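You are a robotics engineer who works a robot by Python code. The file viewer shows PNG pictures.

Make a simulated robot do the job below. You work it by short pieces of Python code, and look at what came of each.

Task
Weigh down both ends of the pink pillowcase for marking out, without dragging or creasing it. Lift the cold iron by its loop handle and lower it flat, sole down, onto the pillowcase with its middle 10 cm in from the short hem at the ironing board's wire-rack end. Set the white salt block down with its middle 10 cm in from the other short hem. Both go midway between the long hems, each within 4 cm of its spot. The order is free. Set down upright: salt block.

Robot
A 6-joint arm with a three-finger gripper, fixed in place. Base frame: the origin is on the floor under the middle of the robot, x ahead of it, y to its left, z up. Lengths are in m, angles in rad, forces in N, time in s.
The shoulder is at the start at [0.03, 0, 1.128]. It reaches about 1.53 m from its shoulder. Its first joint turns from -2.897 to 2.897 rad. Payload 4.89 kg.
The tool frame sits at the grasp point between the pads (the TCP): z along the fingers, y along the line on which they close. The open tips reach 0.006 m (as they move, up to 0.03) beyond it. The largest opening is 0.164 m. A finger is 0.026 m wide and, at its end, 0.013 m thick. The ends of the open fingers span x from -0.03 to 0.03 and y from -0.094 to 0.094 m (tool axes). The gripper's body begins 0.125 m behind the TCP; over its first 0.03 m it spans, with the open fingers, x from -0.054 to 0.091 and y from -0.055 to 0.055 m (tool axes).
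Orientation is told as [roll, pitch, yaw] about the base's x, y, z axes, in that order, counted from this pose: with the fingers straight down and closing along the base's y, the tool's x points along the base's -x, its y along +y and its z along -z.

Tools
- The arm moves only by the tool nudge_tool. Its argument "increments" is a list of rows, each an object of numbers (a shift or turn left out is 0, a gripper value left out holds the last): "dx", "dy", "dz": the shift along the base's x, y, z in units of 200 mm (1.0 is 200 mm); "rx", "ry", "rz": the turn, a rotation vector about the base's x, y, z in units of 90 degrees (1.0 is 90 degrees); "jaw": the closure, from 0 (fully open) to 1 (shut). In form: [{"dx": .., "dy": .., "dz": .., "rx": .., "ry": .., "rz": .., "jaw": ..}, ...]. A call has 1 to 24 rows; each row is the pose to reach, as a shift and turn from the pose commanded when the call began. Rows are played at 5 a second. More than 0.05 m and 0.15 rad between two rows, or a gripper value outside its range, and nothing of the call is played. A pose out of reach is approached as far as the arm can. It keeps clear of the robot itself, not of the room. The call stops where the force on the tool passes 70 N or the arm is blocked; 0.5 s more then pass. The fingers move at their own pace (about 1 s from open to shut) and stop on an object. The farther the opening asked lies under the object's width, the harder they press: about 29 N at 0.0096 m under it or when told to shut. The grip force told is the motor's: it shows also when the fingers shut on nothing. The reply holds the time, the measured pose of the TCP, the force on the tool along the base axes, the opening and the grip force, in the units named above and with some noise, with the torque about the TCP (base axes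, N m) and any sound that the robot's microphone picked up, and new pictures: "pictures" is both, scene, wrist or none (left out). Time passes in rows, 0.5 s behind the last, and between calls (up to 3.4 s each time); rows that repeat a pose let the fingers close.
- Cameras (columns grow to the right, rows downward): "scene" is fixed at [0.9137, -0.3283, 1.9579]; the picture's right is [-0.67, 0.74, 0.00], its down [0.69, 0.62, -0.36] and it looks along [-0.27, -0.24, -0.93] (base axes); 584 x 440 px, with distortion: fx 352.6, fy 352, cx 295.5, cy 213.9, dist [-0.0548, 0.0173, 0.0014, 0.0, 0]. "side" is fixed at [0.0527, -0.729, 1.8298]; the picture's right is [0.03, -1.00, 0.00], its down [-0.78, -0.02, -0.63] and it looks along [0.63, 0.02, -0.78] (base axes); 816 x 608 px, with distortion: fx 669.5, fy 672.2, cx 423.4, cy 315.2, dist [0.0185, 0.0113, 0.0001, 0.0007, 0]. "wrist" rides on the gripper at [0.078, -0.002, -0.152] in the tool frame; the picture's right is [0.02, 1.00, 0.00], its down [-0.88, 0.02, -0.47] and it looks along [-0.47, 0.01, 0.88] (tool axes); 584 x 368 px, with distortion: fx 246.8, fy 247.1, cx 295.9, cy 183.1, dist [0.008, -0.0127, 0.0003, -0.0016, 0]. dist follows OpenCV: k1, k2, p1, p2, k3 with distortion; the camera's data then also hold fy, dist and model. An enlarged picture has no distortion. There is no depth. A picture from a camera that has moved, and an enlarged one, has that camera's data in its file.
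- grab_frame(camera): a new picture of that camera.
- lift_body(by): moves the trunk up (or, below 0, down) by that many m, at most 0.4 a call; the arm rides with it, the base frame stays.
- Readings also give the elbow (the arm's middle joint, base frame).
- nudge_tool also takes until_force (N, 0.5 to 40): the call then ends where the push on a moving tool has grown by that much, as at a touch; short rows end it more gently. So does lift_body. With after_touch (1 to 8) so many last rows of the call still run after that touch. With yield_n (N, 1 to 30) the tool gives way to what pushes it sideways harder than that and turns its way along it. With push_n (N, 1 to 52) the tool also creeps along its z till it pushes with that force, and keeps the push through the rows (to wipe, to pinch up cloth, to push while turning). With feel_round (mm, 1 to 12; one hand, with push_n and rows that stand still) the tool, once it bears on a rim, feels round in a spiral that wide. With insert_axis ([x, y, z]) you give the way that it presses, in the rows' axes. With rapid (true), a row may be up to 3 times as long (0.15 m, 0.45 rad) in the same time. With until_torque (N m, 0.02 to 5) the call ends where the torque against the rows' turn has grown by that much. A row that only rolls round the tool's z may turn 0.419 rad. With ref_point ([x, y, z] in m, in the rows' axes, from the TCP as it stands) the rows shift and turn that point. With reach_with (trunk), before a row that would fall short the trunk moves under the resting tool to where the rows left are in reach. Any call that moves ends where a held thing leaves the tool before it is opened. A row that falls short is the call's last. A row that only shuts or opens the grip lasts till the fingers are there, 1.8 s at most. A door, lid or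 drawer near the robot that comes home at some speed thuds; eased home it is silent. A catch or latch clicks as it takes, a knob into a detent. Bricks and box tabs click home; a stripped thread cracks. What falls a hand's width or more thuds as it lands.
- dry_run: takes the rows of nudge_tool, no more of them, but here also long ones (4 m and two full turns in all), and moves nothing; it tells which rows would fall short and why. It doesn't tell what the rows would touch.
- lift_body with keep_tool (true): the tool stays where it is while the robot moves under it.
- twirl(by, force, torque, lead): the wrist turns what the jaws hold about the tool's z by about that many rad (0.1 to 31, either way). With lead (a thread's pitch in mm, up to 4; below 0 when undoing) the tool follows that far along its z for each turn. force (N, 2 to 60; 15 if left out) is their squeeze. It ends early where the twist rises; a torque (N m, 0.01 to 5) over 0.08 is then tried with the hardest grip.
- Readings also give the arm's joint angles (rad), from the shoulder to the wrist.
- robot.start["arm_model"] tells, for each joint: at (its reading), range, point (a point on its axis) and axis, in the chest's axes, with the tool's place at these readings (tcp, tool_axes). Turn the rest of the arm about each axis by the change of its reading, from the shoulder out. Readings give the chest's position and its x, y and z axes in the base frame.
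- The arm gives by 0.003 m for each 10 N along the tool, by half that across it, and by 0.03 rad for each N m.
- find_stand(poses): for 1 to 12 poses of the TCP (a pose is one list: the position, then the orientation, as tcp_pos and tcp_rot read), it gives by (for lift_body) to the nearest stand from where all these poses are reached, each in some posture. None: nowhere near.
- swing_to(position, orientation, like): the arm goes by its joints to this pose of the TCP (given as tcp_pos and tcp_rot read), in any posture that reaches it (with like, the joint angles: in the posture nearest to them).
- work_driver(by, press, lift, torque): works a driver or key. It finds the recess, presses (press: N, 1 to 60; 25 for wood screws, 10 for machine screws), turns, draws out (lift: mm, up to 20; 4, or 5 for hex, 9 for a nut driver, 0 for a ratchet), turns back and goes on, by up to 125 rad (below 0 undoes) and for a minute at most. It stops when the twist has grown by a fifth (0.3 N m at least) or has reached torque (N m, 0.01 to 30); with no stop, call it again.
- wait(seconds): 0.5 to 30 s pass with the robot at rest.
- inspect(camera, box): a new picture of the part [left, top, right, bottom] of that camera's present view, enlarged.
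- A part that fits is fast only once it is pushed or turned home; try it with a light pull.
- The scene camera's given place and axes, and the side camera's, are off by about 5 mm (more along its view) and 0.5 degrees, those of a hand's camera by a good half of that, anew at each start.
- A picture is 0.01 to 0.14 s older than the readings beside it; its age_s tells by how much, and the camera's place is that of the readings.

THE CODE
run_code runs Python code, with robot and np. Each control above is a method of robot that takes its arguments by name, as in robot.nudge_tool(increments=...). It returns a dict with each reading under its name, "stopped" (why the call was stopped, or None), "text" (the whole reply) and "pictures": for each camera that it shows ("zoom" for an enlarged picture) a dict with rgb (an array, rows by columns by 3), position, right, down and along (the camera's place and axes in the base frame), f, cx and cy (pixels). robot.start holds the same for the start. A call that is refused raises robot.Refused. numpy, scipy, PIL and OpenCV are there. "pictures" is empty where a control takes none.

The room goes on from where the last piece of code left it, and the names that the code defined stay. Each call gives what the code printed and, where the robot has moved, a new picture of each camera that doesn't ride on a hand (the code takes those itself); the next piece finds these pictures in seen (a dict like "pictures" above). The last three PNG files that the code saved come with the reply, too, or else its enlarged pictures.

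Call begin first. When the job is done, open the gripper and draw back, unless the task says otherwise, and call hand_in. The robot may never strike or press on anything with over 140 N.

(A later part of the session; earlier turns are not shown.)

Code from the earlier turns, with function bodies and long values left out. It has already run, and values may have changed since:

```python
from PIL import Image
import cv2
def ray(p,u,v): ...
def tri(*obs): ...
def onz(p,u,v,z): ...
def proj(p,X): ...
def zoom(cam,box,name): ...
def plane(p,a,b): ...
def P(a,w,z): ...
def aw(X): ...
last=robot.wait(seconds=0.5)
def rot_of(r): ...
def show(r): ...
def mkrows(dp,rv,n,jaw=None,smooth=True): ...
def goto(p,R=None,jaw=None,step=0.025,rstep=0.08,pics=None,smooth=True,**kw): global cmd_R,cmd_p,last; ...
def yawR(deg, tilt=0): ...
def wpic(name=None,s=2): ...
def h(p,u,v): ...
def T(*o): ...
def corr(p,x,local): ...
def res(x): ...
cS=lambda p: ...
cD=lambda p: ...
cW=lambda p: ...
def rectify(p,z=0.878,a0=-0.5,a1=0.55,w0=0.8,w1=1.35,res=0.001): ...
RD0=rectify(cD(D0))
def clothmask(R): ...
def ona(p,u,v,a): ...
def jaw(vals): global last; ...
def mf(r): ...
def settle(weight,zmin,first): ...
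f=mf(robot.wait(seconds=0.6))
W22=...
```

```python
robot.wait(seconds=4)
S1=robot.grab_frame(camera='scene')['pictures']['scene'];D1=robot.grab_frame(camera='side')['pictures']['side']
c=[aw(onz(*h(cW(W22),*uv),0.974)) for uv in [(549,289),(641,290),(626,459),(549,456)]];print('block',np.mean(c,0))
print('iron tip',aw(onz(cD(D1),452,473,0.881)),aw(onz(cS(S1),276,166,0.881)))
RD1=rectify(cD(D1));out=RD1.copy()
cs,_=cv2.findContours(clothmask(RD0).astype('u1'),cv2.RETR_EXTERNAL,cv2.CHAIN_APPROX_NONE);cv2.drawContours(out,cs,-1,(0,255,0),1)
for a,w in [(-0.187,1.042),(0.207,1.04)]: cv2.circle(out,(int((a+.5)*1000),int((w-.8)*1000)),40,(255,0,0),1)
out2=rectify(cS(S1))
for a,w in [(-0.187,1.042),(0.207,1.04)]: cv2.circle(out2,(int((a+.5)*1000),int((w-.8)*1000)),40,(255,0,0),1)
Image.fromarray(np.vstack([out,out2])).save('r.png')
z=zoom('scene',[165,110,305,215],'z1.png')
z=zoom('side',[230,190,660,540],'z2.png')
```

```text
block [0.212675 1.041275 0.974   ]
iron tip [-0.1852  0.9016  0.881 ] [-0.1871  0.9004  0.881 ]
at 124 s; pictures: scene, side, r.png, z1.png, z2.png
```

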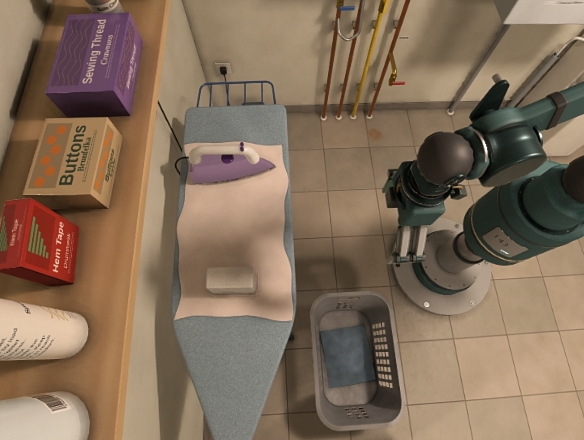

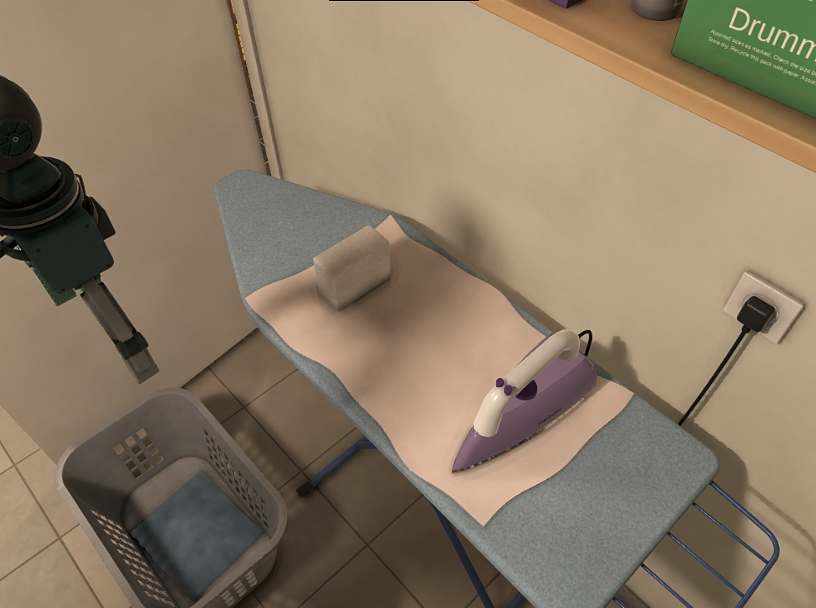

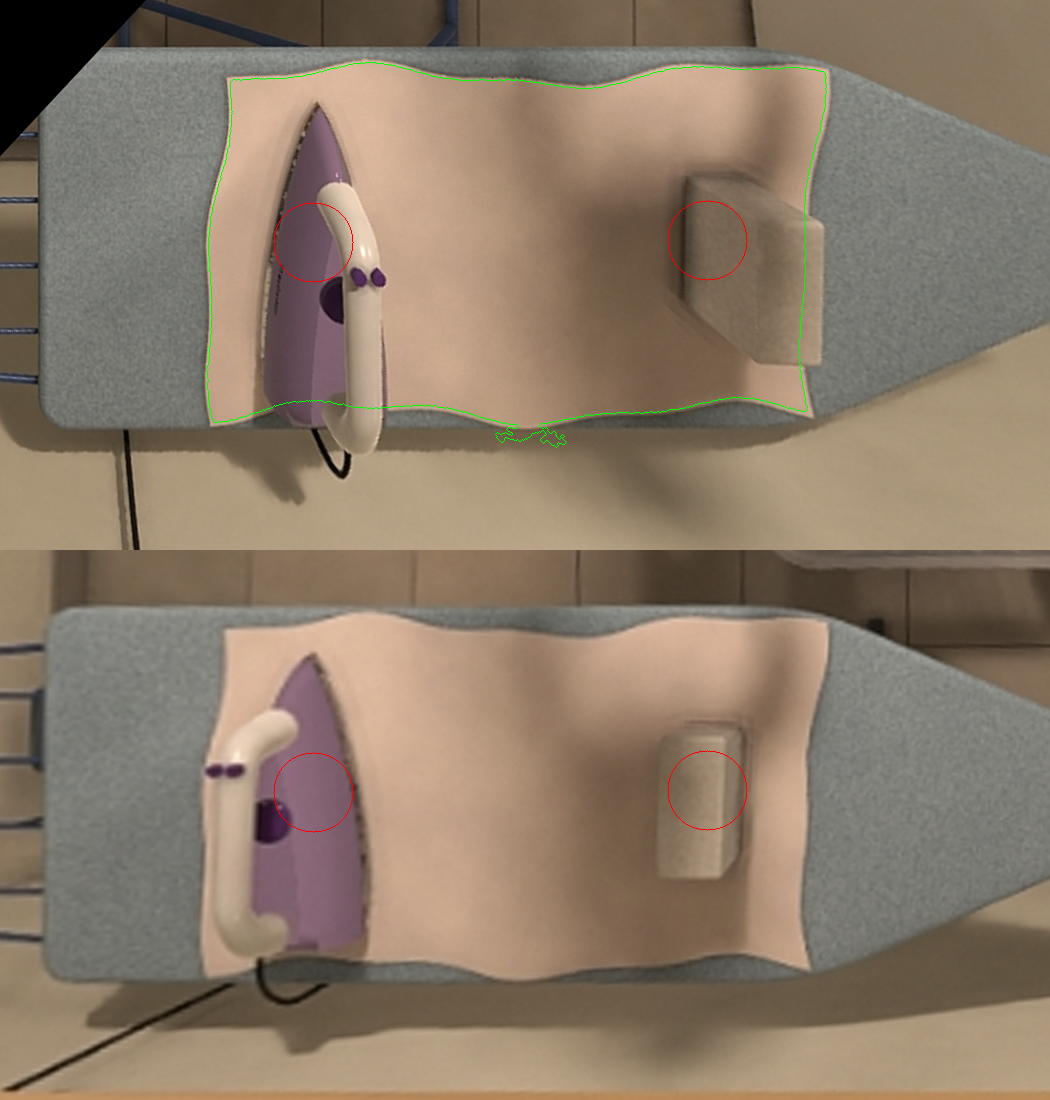

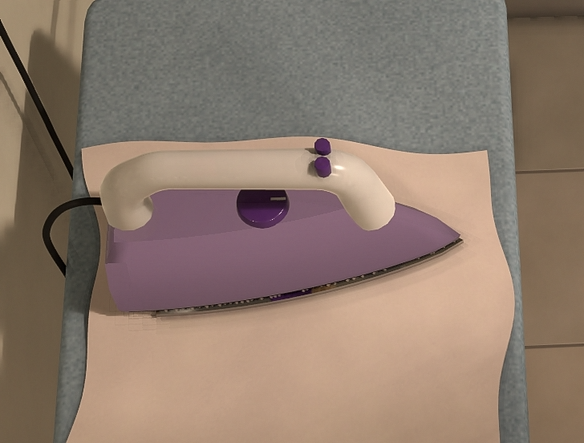

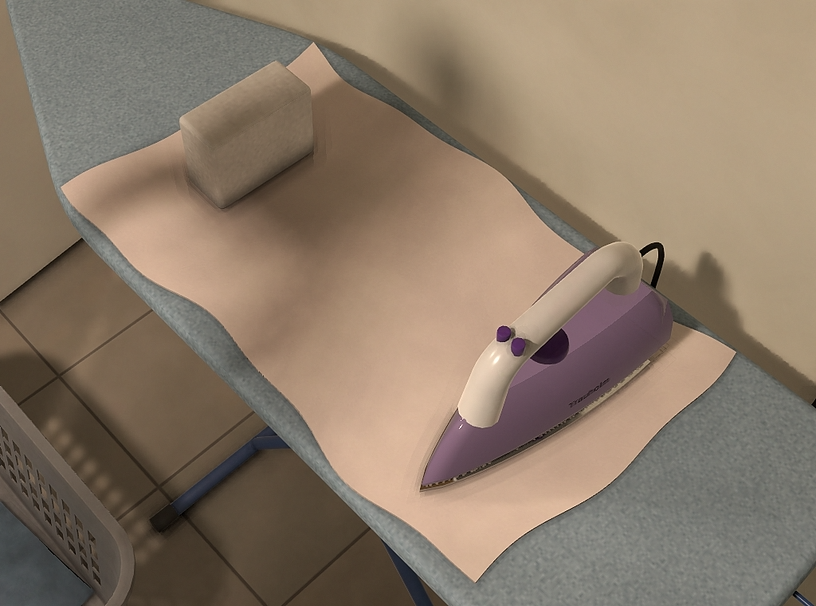

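Request:
hand_in()

```text
Handed in.
```

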